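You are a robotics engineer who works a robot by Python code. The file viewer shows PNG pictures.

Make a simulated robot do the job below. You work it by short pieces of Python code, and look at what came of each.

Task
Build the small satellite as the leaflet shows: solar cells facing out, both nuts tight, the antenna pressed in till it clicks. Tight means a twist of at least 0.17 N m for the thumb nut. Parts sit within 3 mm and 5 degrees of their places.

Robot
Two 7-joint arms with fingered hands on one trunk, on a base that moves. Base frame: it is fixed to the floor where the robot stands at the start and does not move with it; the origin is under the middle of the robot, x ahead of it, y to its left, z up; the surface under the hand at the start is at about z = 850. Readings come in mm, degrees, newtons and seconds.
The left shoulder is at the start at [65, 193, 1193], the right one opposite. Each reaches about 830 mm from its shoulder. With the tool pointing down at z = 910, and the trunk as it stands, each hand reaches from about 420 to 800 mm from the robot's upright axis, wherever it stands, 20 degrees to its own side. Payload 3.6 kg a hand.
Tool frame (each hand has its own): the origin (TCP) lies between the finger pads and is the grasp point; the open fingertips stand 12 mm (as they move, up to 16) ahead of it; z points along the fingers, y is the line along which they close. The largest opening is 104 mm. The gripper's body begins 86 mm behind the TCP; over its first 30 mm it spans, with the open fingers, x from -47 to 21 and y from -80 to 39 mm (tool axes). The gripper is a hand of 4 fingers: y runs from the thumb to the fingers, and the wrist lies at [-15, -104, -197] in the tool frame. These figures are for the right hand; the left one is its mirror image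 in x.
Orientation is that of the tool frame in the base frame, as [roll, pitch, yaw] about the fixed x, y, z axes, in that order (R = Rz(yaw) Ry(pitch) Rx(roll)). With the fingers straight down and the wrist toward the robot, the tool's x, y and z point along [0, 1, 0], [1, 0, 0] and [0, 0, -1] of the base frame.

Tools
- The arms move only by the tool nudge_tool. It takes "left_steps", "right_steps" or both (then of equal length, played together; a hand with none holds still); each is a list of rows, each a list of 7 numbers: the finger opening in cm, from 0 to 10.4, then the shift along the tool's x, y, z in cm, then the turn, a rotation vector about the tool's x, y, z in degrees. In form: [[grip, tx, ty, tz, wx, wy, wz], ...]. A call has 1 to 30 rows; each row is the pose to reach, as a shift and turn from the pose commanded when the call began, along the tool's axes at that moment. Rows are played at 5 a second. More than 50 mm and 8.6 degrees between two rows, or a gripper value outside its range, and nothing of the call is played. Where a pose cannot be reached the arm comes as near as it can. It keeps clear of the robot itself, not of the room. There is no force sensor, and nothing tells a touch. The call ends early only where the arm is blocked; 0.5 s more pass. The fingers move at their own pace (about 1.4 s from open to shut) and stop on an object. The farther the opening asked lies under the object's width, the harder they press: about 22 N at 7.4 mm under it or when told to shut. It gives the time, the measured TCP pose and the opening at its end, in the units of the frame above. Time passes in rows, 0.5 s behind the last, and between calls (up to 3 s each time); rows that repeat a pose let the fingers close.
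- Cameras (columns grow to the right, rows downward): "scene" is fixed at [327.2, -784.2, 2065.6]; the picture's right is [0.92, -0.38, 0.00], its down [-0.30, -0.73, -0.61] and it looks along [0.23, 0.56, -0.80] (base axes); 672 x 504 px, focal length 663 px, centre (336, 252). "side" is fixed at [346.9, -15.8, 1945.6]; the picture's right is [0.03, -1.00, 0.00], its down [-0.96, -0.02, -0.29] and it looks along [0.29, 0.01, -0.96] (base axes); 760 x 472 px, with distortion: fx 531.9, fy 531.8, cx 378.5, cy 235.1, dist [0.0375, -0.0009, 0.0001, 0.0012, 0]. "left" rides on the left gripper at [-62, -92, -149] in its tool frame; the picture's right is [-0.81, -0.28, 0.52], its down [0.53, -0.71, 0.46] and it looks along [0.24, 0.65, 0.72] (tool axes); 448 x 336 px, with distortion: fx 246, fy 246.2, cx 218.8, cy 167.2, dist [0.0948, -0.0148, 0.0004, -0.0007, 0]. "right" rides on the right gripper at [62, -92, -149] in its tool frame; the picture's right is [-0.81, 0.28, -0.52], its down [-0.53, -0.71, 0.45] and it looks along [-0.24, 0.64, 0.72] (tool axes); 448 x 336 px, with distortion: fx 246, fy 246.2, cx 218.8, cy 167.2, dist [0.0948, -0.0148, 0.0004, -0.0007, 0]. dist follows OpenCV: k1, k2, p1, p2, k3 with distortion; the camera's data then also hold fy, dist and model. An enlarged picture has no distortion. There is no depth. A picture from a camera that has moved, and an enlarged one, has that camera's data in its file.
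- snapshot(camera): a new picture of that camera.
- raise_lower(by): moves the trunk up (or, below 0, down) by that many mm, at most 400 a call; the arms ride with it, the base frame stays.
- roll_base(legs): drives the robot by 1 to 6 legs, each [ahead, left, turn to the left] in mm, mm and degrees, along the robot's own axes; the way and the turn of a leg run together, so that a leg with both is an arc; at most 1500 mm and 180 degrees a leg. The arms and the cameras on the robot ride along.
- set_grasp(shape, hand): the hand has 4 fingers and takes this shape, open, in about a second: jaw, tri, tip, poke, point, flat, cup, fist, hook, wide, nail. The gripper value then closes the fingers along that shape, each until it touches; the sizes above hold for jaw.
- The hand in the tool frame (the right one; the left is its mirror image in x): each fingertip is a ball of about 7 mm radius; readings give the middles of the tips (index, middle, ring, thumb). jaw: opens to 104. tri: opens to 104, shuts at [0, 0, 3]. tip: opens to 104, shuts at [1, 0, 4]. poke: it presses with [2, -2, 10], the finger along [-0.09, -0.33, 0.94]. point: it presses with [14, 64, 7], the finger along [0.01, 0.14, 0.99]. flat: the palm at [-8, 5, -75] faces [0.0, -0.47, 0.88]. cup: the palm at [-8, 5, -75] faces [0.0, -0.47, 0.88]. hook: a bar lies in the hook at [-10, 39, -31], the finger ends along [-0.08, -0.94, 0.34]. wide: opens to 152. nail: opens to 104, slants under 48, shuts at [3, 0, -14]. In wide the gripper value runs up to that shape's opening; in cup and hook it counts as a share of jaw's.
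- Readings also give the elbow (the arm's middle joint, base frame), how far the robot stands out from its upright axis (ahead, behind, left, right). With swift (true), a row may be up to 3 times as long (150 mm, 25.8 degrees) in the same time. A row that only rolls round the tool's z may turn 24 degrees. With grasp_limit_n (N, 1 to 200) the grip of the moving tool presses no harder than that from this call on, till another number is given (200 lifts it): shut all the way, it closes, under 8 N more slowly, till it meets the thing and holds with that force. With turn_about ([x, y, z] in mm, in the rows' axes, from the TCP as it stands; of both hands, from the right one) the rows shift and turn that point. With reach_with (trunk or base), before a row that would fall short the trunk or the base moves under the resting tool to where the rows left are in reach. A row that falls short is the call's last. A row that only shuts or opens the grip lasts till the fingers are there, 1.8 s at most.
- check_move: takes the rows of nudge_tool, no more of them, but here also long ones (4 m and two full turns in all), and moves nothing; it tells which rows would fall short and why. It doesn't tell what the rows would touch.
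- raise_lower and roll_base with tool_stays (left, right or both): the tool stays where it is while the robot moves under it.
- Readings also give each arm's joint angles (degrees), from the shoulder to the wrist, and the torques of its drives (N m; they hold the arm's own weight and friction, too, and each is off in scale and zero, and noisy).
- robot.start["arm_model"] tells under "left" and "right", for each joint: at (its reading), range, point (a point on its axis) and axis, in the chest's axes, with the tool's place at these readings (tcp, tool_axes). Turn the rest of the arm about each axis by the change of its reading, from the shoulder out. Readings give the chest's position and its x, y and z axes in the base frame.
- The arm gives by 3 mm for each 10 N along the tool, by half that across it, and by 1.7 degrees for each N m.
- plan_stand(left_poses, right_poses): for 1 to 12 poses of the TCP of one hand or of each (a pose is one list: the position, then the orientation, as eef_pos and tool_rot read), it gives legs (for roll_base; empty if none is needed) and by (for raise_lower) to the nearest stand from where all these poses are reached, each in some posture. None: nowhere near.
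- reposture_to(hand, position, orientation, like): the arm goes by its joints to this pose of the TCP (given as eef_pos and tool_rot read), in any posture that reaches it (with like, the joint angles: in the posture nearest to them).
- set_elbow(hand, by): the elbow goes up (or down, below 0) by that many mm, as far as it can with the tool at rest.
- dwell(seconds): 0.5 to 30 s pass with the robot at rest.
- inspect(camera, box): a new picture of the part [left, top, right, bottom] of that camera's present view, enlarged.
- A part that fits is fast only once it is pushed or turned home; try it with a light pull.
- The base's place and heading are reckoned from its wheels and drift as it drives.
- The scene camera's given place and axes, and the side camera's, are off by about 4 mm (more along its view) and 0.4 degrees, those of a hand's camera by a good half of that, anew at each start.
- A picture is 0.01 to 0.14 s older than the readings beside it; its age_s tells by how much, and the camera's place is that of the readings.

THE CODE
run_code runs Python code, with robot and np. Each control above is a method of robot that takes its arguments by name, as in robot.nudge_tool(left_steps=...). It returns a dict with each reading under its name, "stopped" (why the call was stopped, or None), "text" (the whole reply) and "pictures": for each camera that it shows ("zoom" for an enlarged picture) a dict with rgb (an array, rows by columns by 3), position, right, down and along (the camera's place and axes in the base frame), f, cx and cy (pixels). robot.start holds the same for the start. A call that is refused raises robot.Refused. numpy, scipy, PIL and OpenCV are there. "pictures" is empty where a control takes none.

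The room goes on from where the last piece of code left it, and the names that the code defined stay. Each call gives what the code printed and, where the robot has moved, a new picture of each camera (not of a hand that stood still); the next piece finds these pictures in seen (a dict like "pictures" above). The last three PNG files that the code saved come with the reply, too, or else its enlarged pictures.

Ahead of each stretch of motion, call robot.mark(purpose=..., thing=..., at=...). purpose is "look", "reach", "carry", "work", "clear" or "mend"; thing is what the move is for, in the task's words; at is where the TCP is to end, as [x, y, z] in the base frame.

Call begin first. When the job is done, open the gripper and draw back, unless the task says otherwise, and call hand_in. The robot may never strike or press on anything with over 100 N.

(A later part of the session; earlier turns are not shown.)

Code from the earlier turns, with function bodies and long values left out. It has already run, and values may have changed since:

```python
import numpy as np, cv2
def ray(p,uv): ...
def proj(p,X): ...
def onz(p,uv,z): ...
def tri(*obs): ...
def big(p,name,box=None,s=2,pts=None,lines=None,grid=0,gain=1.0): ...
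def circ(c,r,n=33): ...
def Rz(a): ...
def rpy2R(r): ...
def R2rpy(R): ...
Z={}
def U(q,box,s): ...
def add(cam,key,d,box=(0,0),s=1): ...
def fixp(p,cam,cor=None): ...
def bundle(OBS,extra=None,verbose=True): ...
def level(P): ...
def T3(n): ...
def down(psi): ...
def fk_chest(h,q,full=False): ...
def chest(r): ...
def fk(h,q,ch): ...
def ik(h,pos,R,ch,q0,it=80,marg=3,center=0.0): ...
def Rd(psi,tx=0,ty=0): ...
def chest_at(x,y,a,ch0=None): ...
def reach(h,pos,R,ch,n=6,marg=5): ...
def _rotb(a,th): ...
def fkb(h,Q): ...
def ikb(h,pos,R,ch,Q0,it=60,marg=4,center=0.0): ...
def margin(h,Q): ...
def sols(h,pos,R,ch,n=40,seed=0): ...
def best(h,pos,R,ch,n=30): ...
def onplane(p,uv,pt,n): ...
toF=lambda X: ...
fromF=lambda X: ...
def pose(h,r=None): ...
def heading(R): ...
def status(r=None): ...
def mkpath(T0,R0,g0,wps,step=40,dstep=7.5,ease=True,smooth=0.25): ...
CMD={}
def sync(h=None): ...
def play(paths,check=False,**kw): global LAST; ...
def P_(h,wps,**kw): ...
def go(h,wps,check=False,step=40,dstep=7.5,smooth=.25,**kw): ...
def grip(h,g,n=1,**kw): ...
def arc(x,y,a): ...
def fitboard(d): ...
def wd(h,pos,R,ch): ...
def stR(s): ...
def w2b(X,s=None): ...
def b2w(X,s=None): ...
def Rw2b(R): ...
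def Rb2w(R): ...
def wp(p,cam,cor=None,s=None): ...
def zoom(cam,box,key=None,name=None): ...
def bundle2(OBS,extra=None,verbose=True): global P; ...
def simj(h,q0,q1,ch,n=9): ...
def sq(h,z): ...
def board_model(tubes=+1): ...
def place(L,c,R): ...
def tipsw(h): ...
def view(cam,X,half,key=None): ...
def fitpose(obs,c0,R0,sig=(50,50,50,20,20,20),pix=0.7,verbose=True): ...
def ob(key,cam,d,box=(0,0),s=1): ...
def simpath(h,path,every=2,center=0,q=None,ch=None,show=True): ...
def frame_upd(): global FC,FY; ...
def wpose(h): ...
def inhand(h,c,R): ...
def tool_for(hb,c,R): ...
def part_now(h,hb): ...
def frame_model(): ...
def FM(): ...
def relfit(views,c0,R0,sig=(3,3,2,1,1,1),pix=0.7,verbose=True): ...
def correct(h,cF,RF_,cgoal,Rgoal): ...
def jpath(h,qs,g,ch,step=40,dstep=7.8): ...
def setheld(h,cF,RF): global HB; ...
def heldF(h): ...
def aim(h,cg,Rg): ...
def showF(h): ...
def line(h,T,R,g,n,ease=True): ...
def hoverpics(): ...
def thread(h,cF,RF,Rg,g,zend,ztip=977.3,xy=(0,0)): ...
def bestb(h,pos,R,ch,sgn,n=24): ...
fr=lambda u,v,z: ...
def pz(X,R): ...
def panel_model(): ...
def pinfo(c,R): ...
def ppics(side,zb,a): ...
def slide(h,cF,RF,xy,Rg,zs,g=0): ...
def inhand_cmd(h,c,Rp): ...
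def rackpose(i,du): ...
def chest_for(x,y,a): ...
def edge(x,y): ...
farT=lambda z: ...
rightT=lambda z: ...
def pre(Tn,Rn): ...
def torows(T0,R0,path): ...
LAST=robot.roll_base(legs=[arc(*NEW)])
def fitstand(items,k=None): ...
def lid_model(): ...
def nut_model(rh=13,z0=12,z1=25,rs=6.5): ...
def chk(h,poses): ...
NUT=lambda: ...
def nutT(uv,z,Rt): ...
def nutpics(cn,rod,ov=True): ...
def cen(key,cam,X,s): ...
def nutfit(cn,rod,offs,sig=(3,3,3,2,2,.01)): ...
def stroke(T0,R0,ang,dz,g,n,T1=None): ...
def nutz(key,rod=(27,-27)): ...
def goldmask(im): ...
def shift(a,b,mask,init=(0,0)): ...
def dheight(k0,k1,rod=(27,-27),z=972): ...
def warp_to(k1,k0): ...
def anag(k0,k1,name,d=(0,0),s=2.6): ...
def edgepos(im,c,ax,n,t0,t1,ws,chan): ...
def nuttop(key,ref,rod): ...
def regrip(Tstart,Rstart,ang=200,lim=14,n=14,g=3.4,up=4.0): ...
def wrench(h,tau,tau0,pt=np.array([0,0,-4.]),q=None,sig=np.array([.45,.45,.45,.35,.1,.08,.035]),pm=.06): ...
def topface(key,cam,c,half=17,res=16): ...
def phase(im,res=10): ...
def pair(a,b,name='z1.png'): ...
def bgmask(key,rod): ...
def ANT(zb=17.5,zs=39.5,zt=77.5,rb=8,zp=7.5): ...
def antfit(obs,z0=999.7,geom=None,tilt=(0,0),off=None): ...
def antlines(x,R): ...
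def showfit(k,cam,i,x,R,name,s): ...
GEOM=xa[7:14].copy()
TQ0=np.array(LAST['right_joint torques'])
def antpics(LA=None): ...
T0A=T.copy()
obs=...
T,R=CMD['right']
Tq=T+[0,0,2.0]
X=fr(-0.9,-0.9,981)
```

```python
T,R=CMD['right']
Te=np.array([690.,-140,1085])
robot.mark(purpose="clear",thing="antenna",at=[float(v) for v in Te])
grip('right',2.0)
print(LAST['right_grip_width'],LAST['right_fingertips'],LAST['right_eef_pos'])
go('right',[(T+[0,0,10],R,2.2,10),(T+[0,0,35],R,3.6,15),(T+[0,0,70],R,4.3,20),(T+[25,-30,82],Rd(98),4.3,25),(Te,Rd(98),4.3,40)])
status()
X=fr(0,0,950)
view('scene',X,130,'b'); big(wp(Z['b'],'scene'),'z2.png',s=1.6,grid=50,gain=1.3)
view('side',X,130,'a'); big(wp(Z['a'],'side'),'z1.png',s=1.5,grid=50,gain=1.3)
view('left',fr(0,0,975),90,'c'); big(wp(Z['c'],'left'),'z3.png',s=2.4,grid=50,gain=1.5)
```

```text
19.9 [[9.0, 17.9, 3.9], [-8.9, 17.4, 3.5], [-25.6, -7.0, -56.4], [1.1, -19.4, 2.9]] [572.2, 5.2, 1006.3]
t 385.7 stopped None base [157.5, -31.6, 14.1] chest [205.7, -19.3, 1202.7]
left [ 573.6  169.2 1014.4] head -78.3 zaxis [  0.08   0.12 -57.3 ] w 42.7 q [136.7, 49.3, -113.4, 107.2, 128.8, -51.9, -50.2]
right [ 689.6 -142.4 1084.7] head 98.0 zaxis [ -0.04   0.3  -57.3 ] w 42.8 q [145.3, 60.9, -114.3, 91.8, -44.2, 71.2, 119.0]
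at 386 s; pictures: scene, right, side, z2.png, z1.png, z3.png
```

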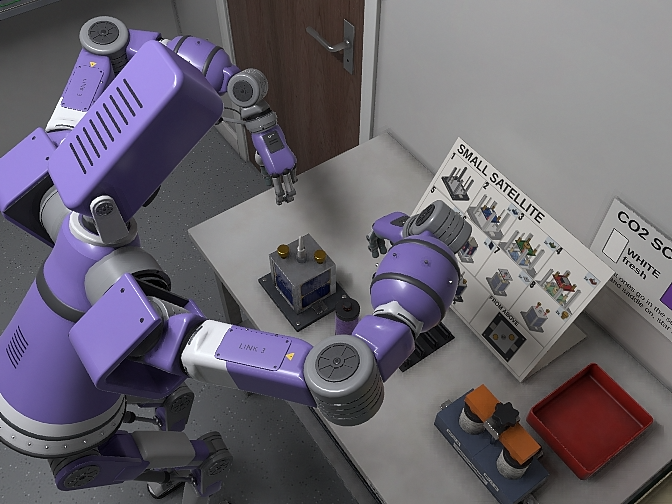

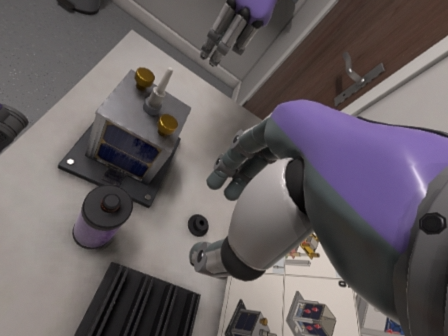

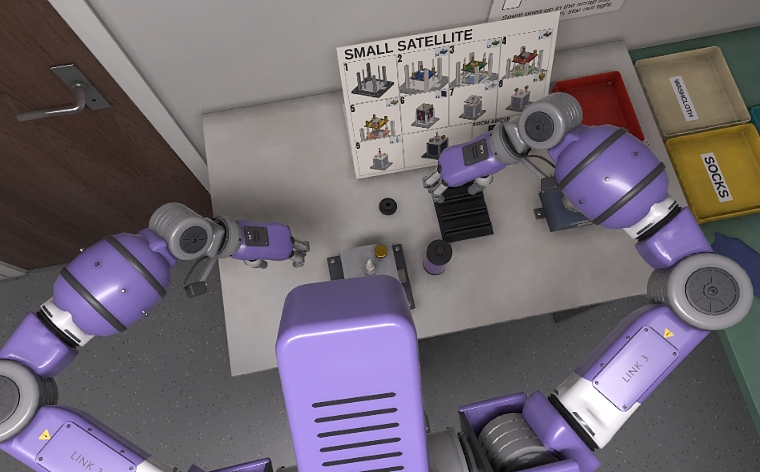

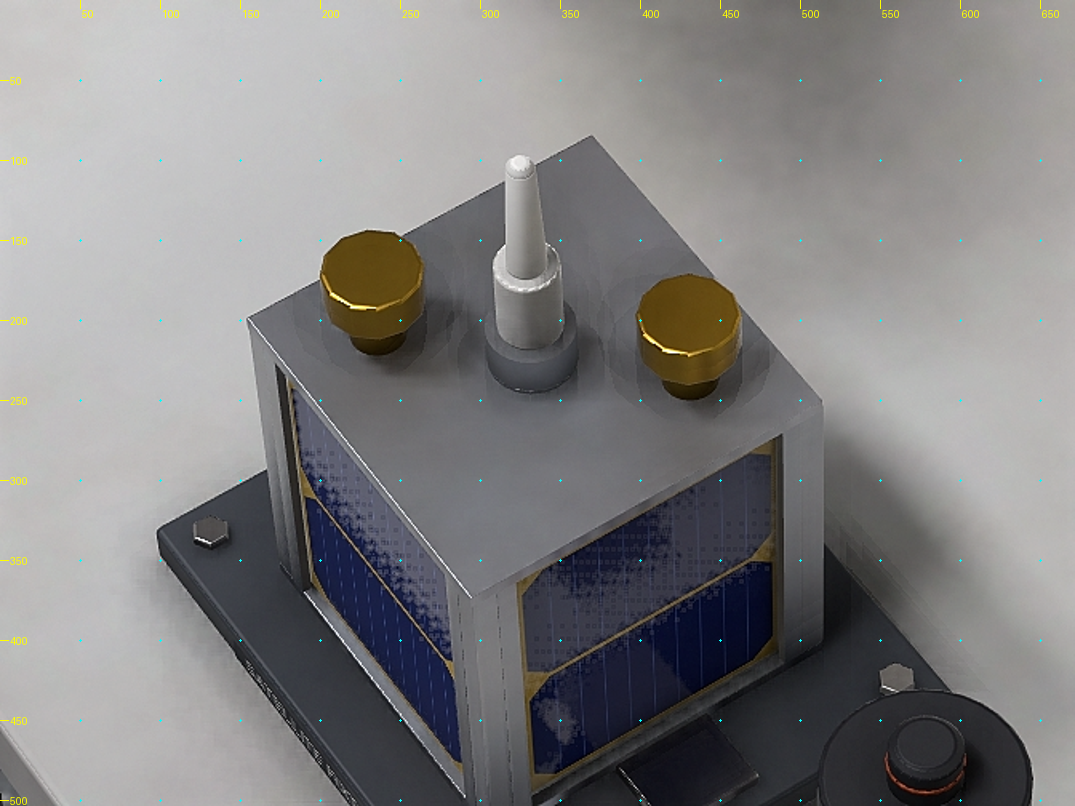

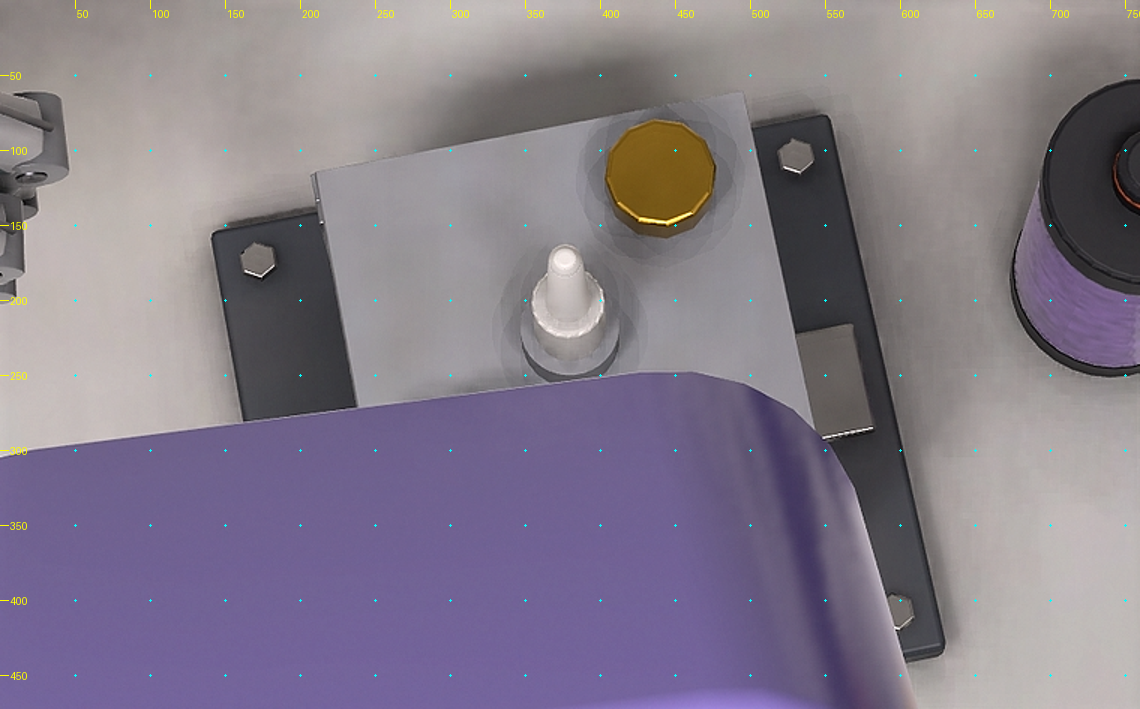

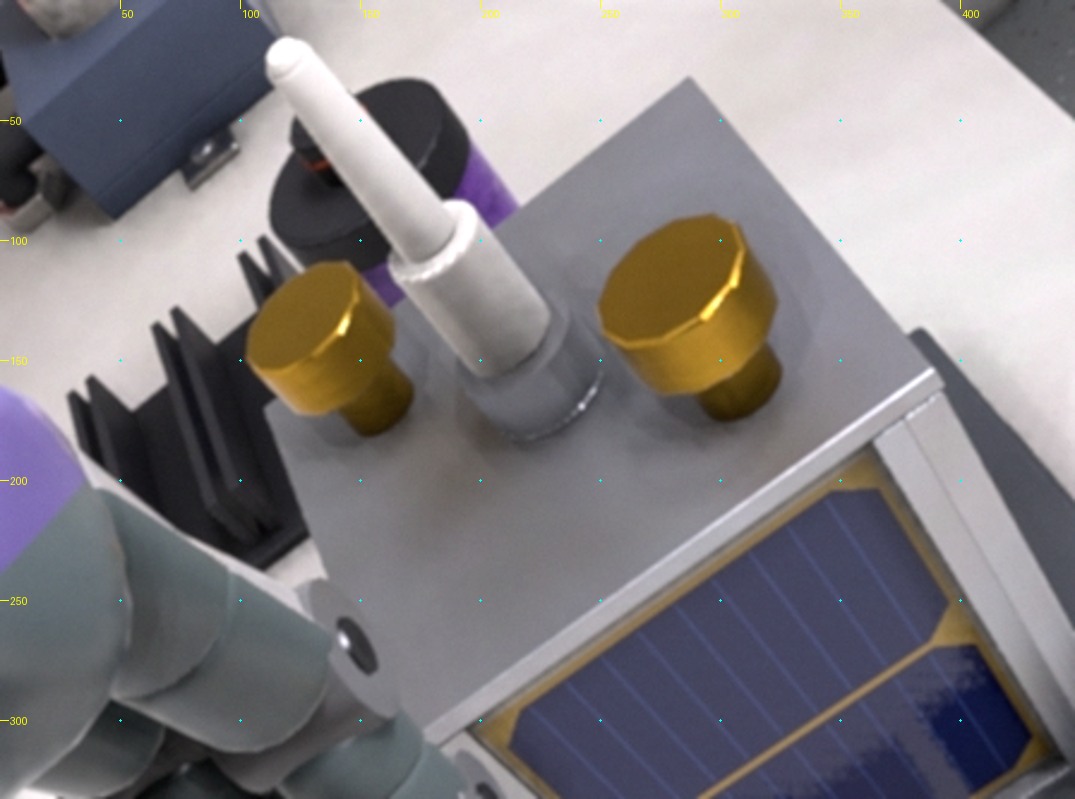

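```python
view('right',fr(0,0,940),130,'d'); big(wp(Z['d'],'right'),'z1.png',s=2.2,grid=100,gain=1.4)
from PIL import Image
s1=robot.snapshot(camera='scene')['pictures']['scene']['rgb']; s2=robot.snapshot(camera='side')['pictures']['side']['rgb']
Image.fromarray(np.hstack([robot.start['pictures']['scene']['rgb'],s1])).save('z2.png')
Image.fromarray(np.hstack([robot.start['pictures']['side']['rgb'],s2])).save('z3.png')
```

```text
at 386 s; pictures: z1.png, z2.png, z3.png
```

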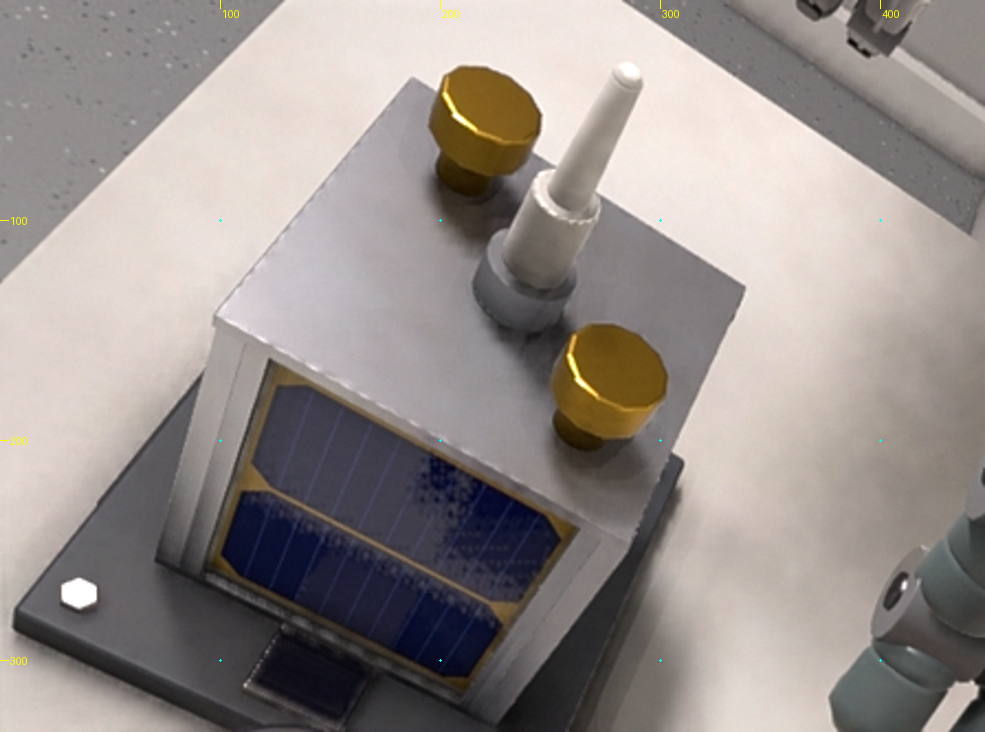

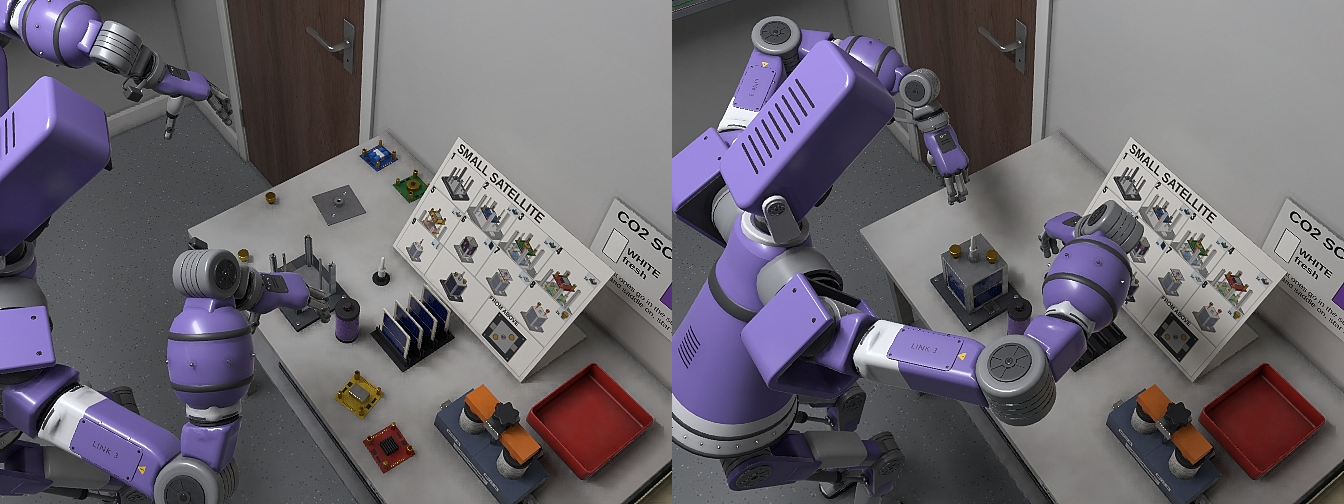

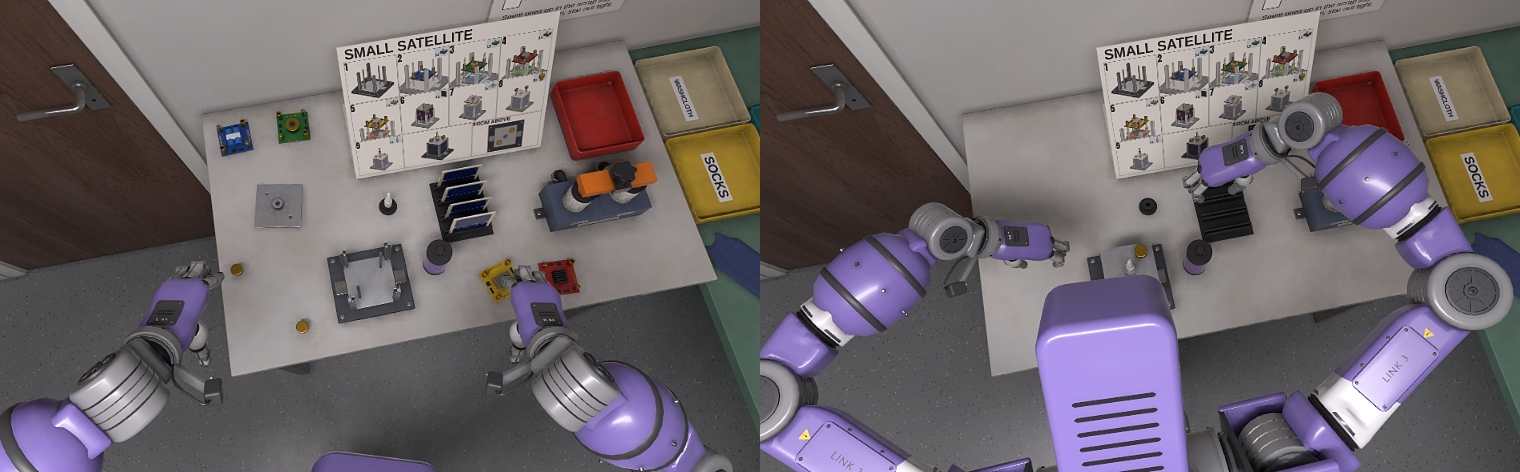

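Request:
hand_in()

```text
Handed in.
```

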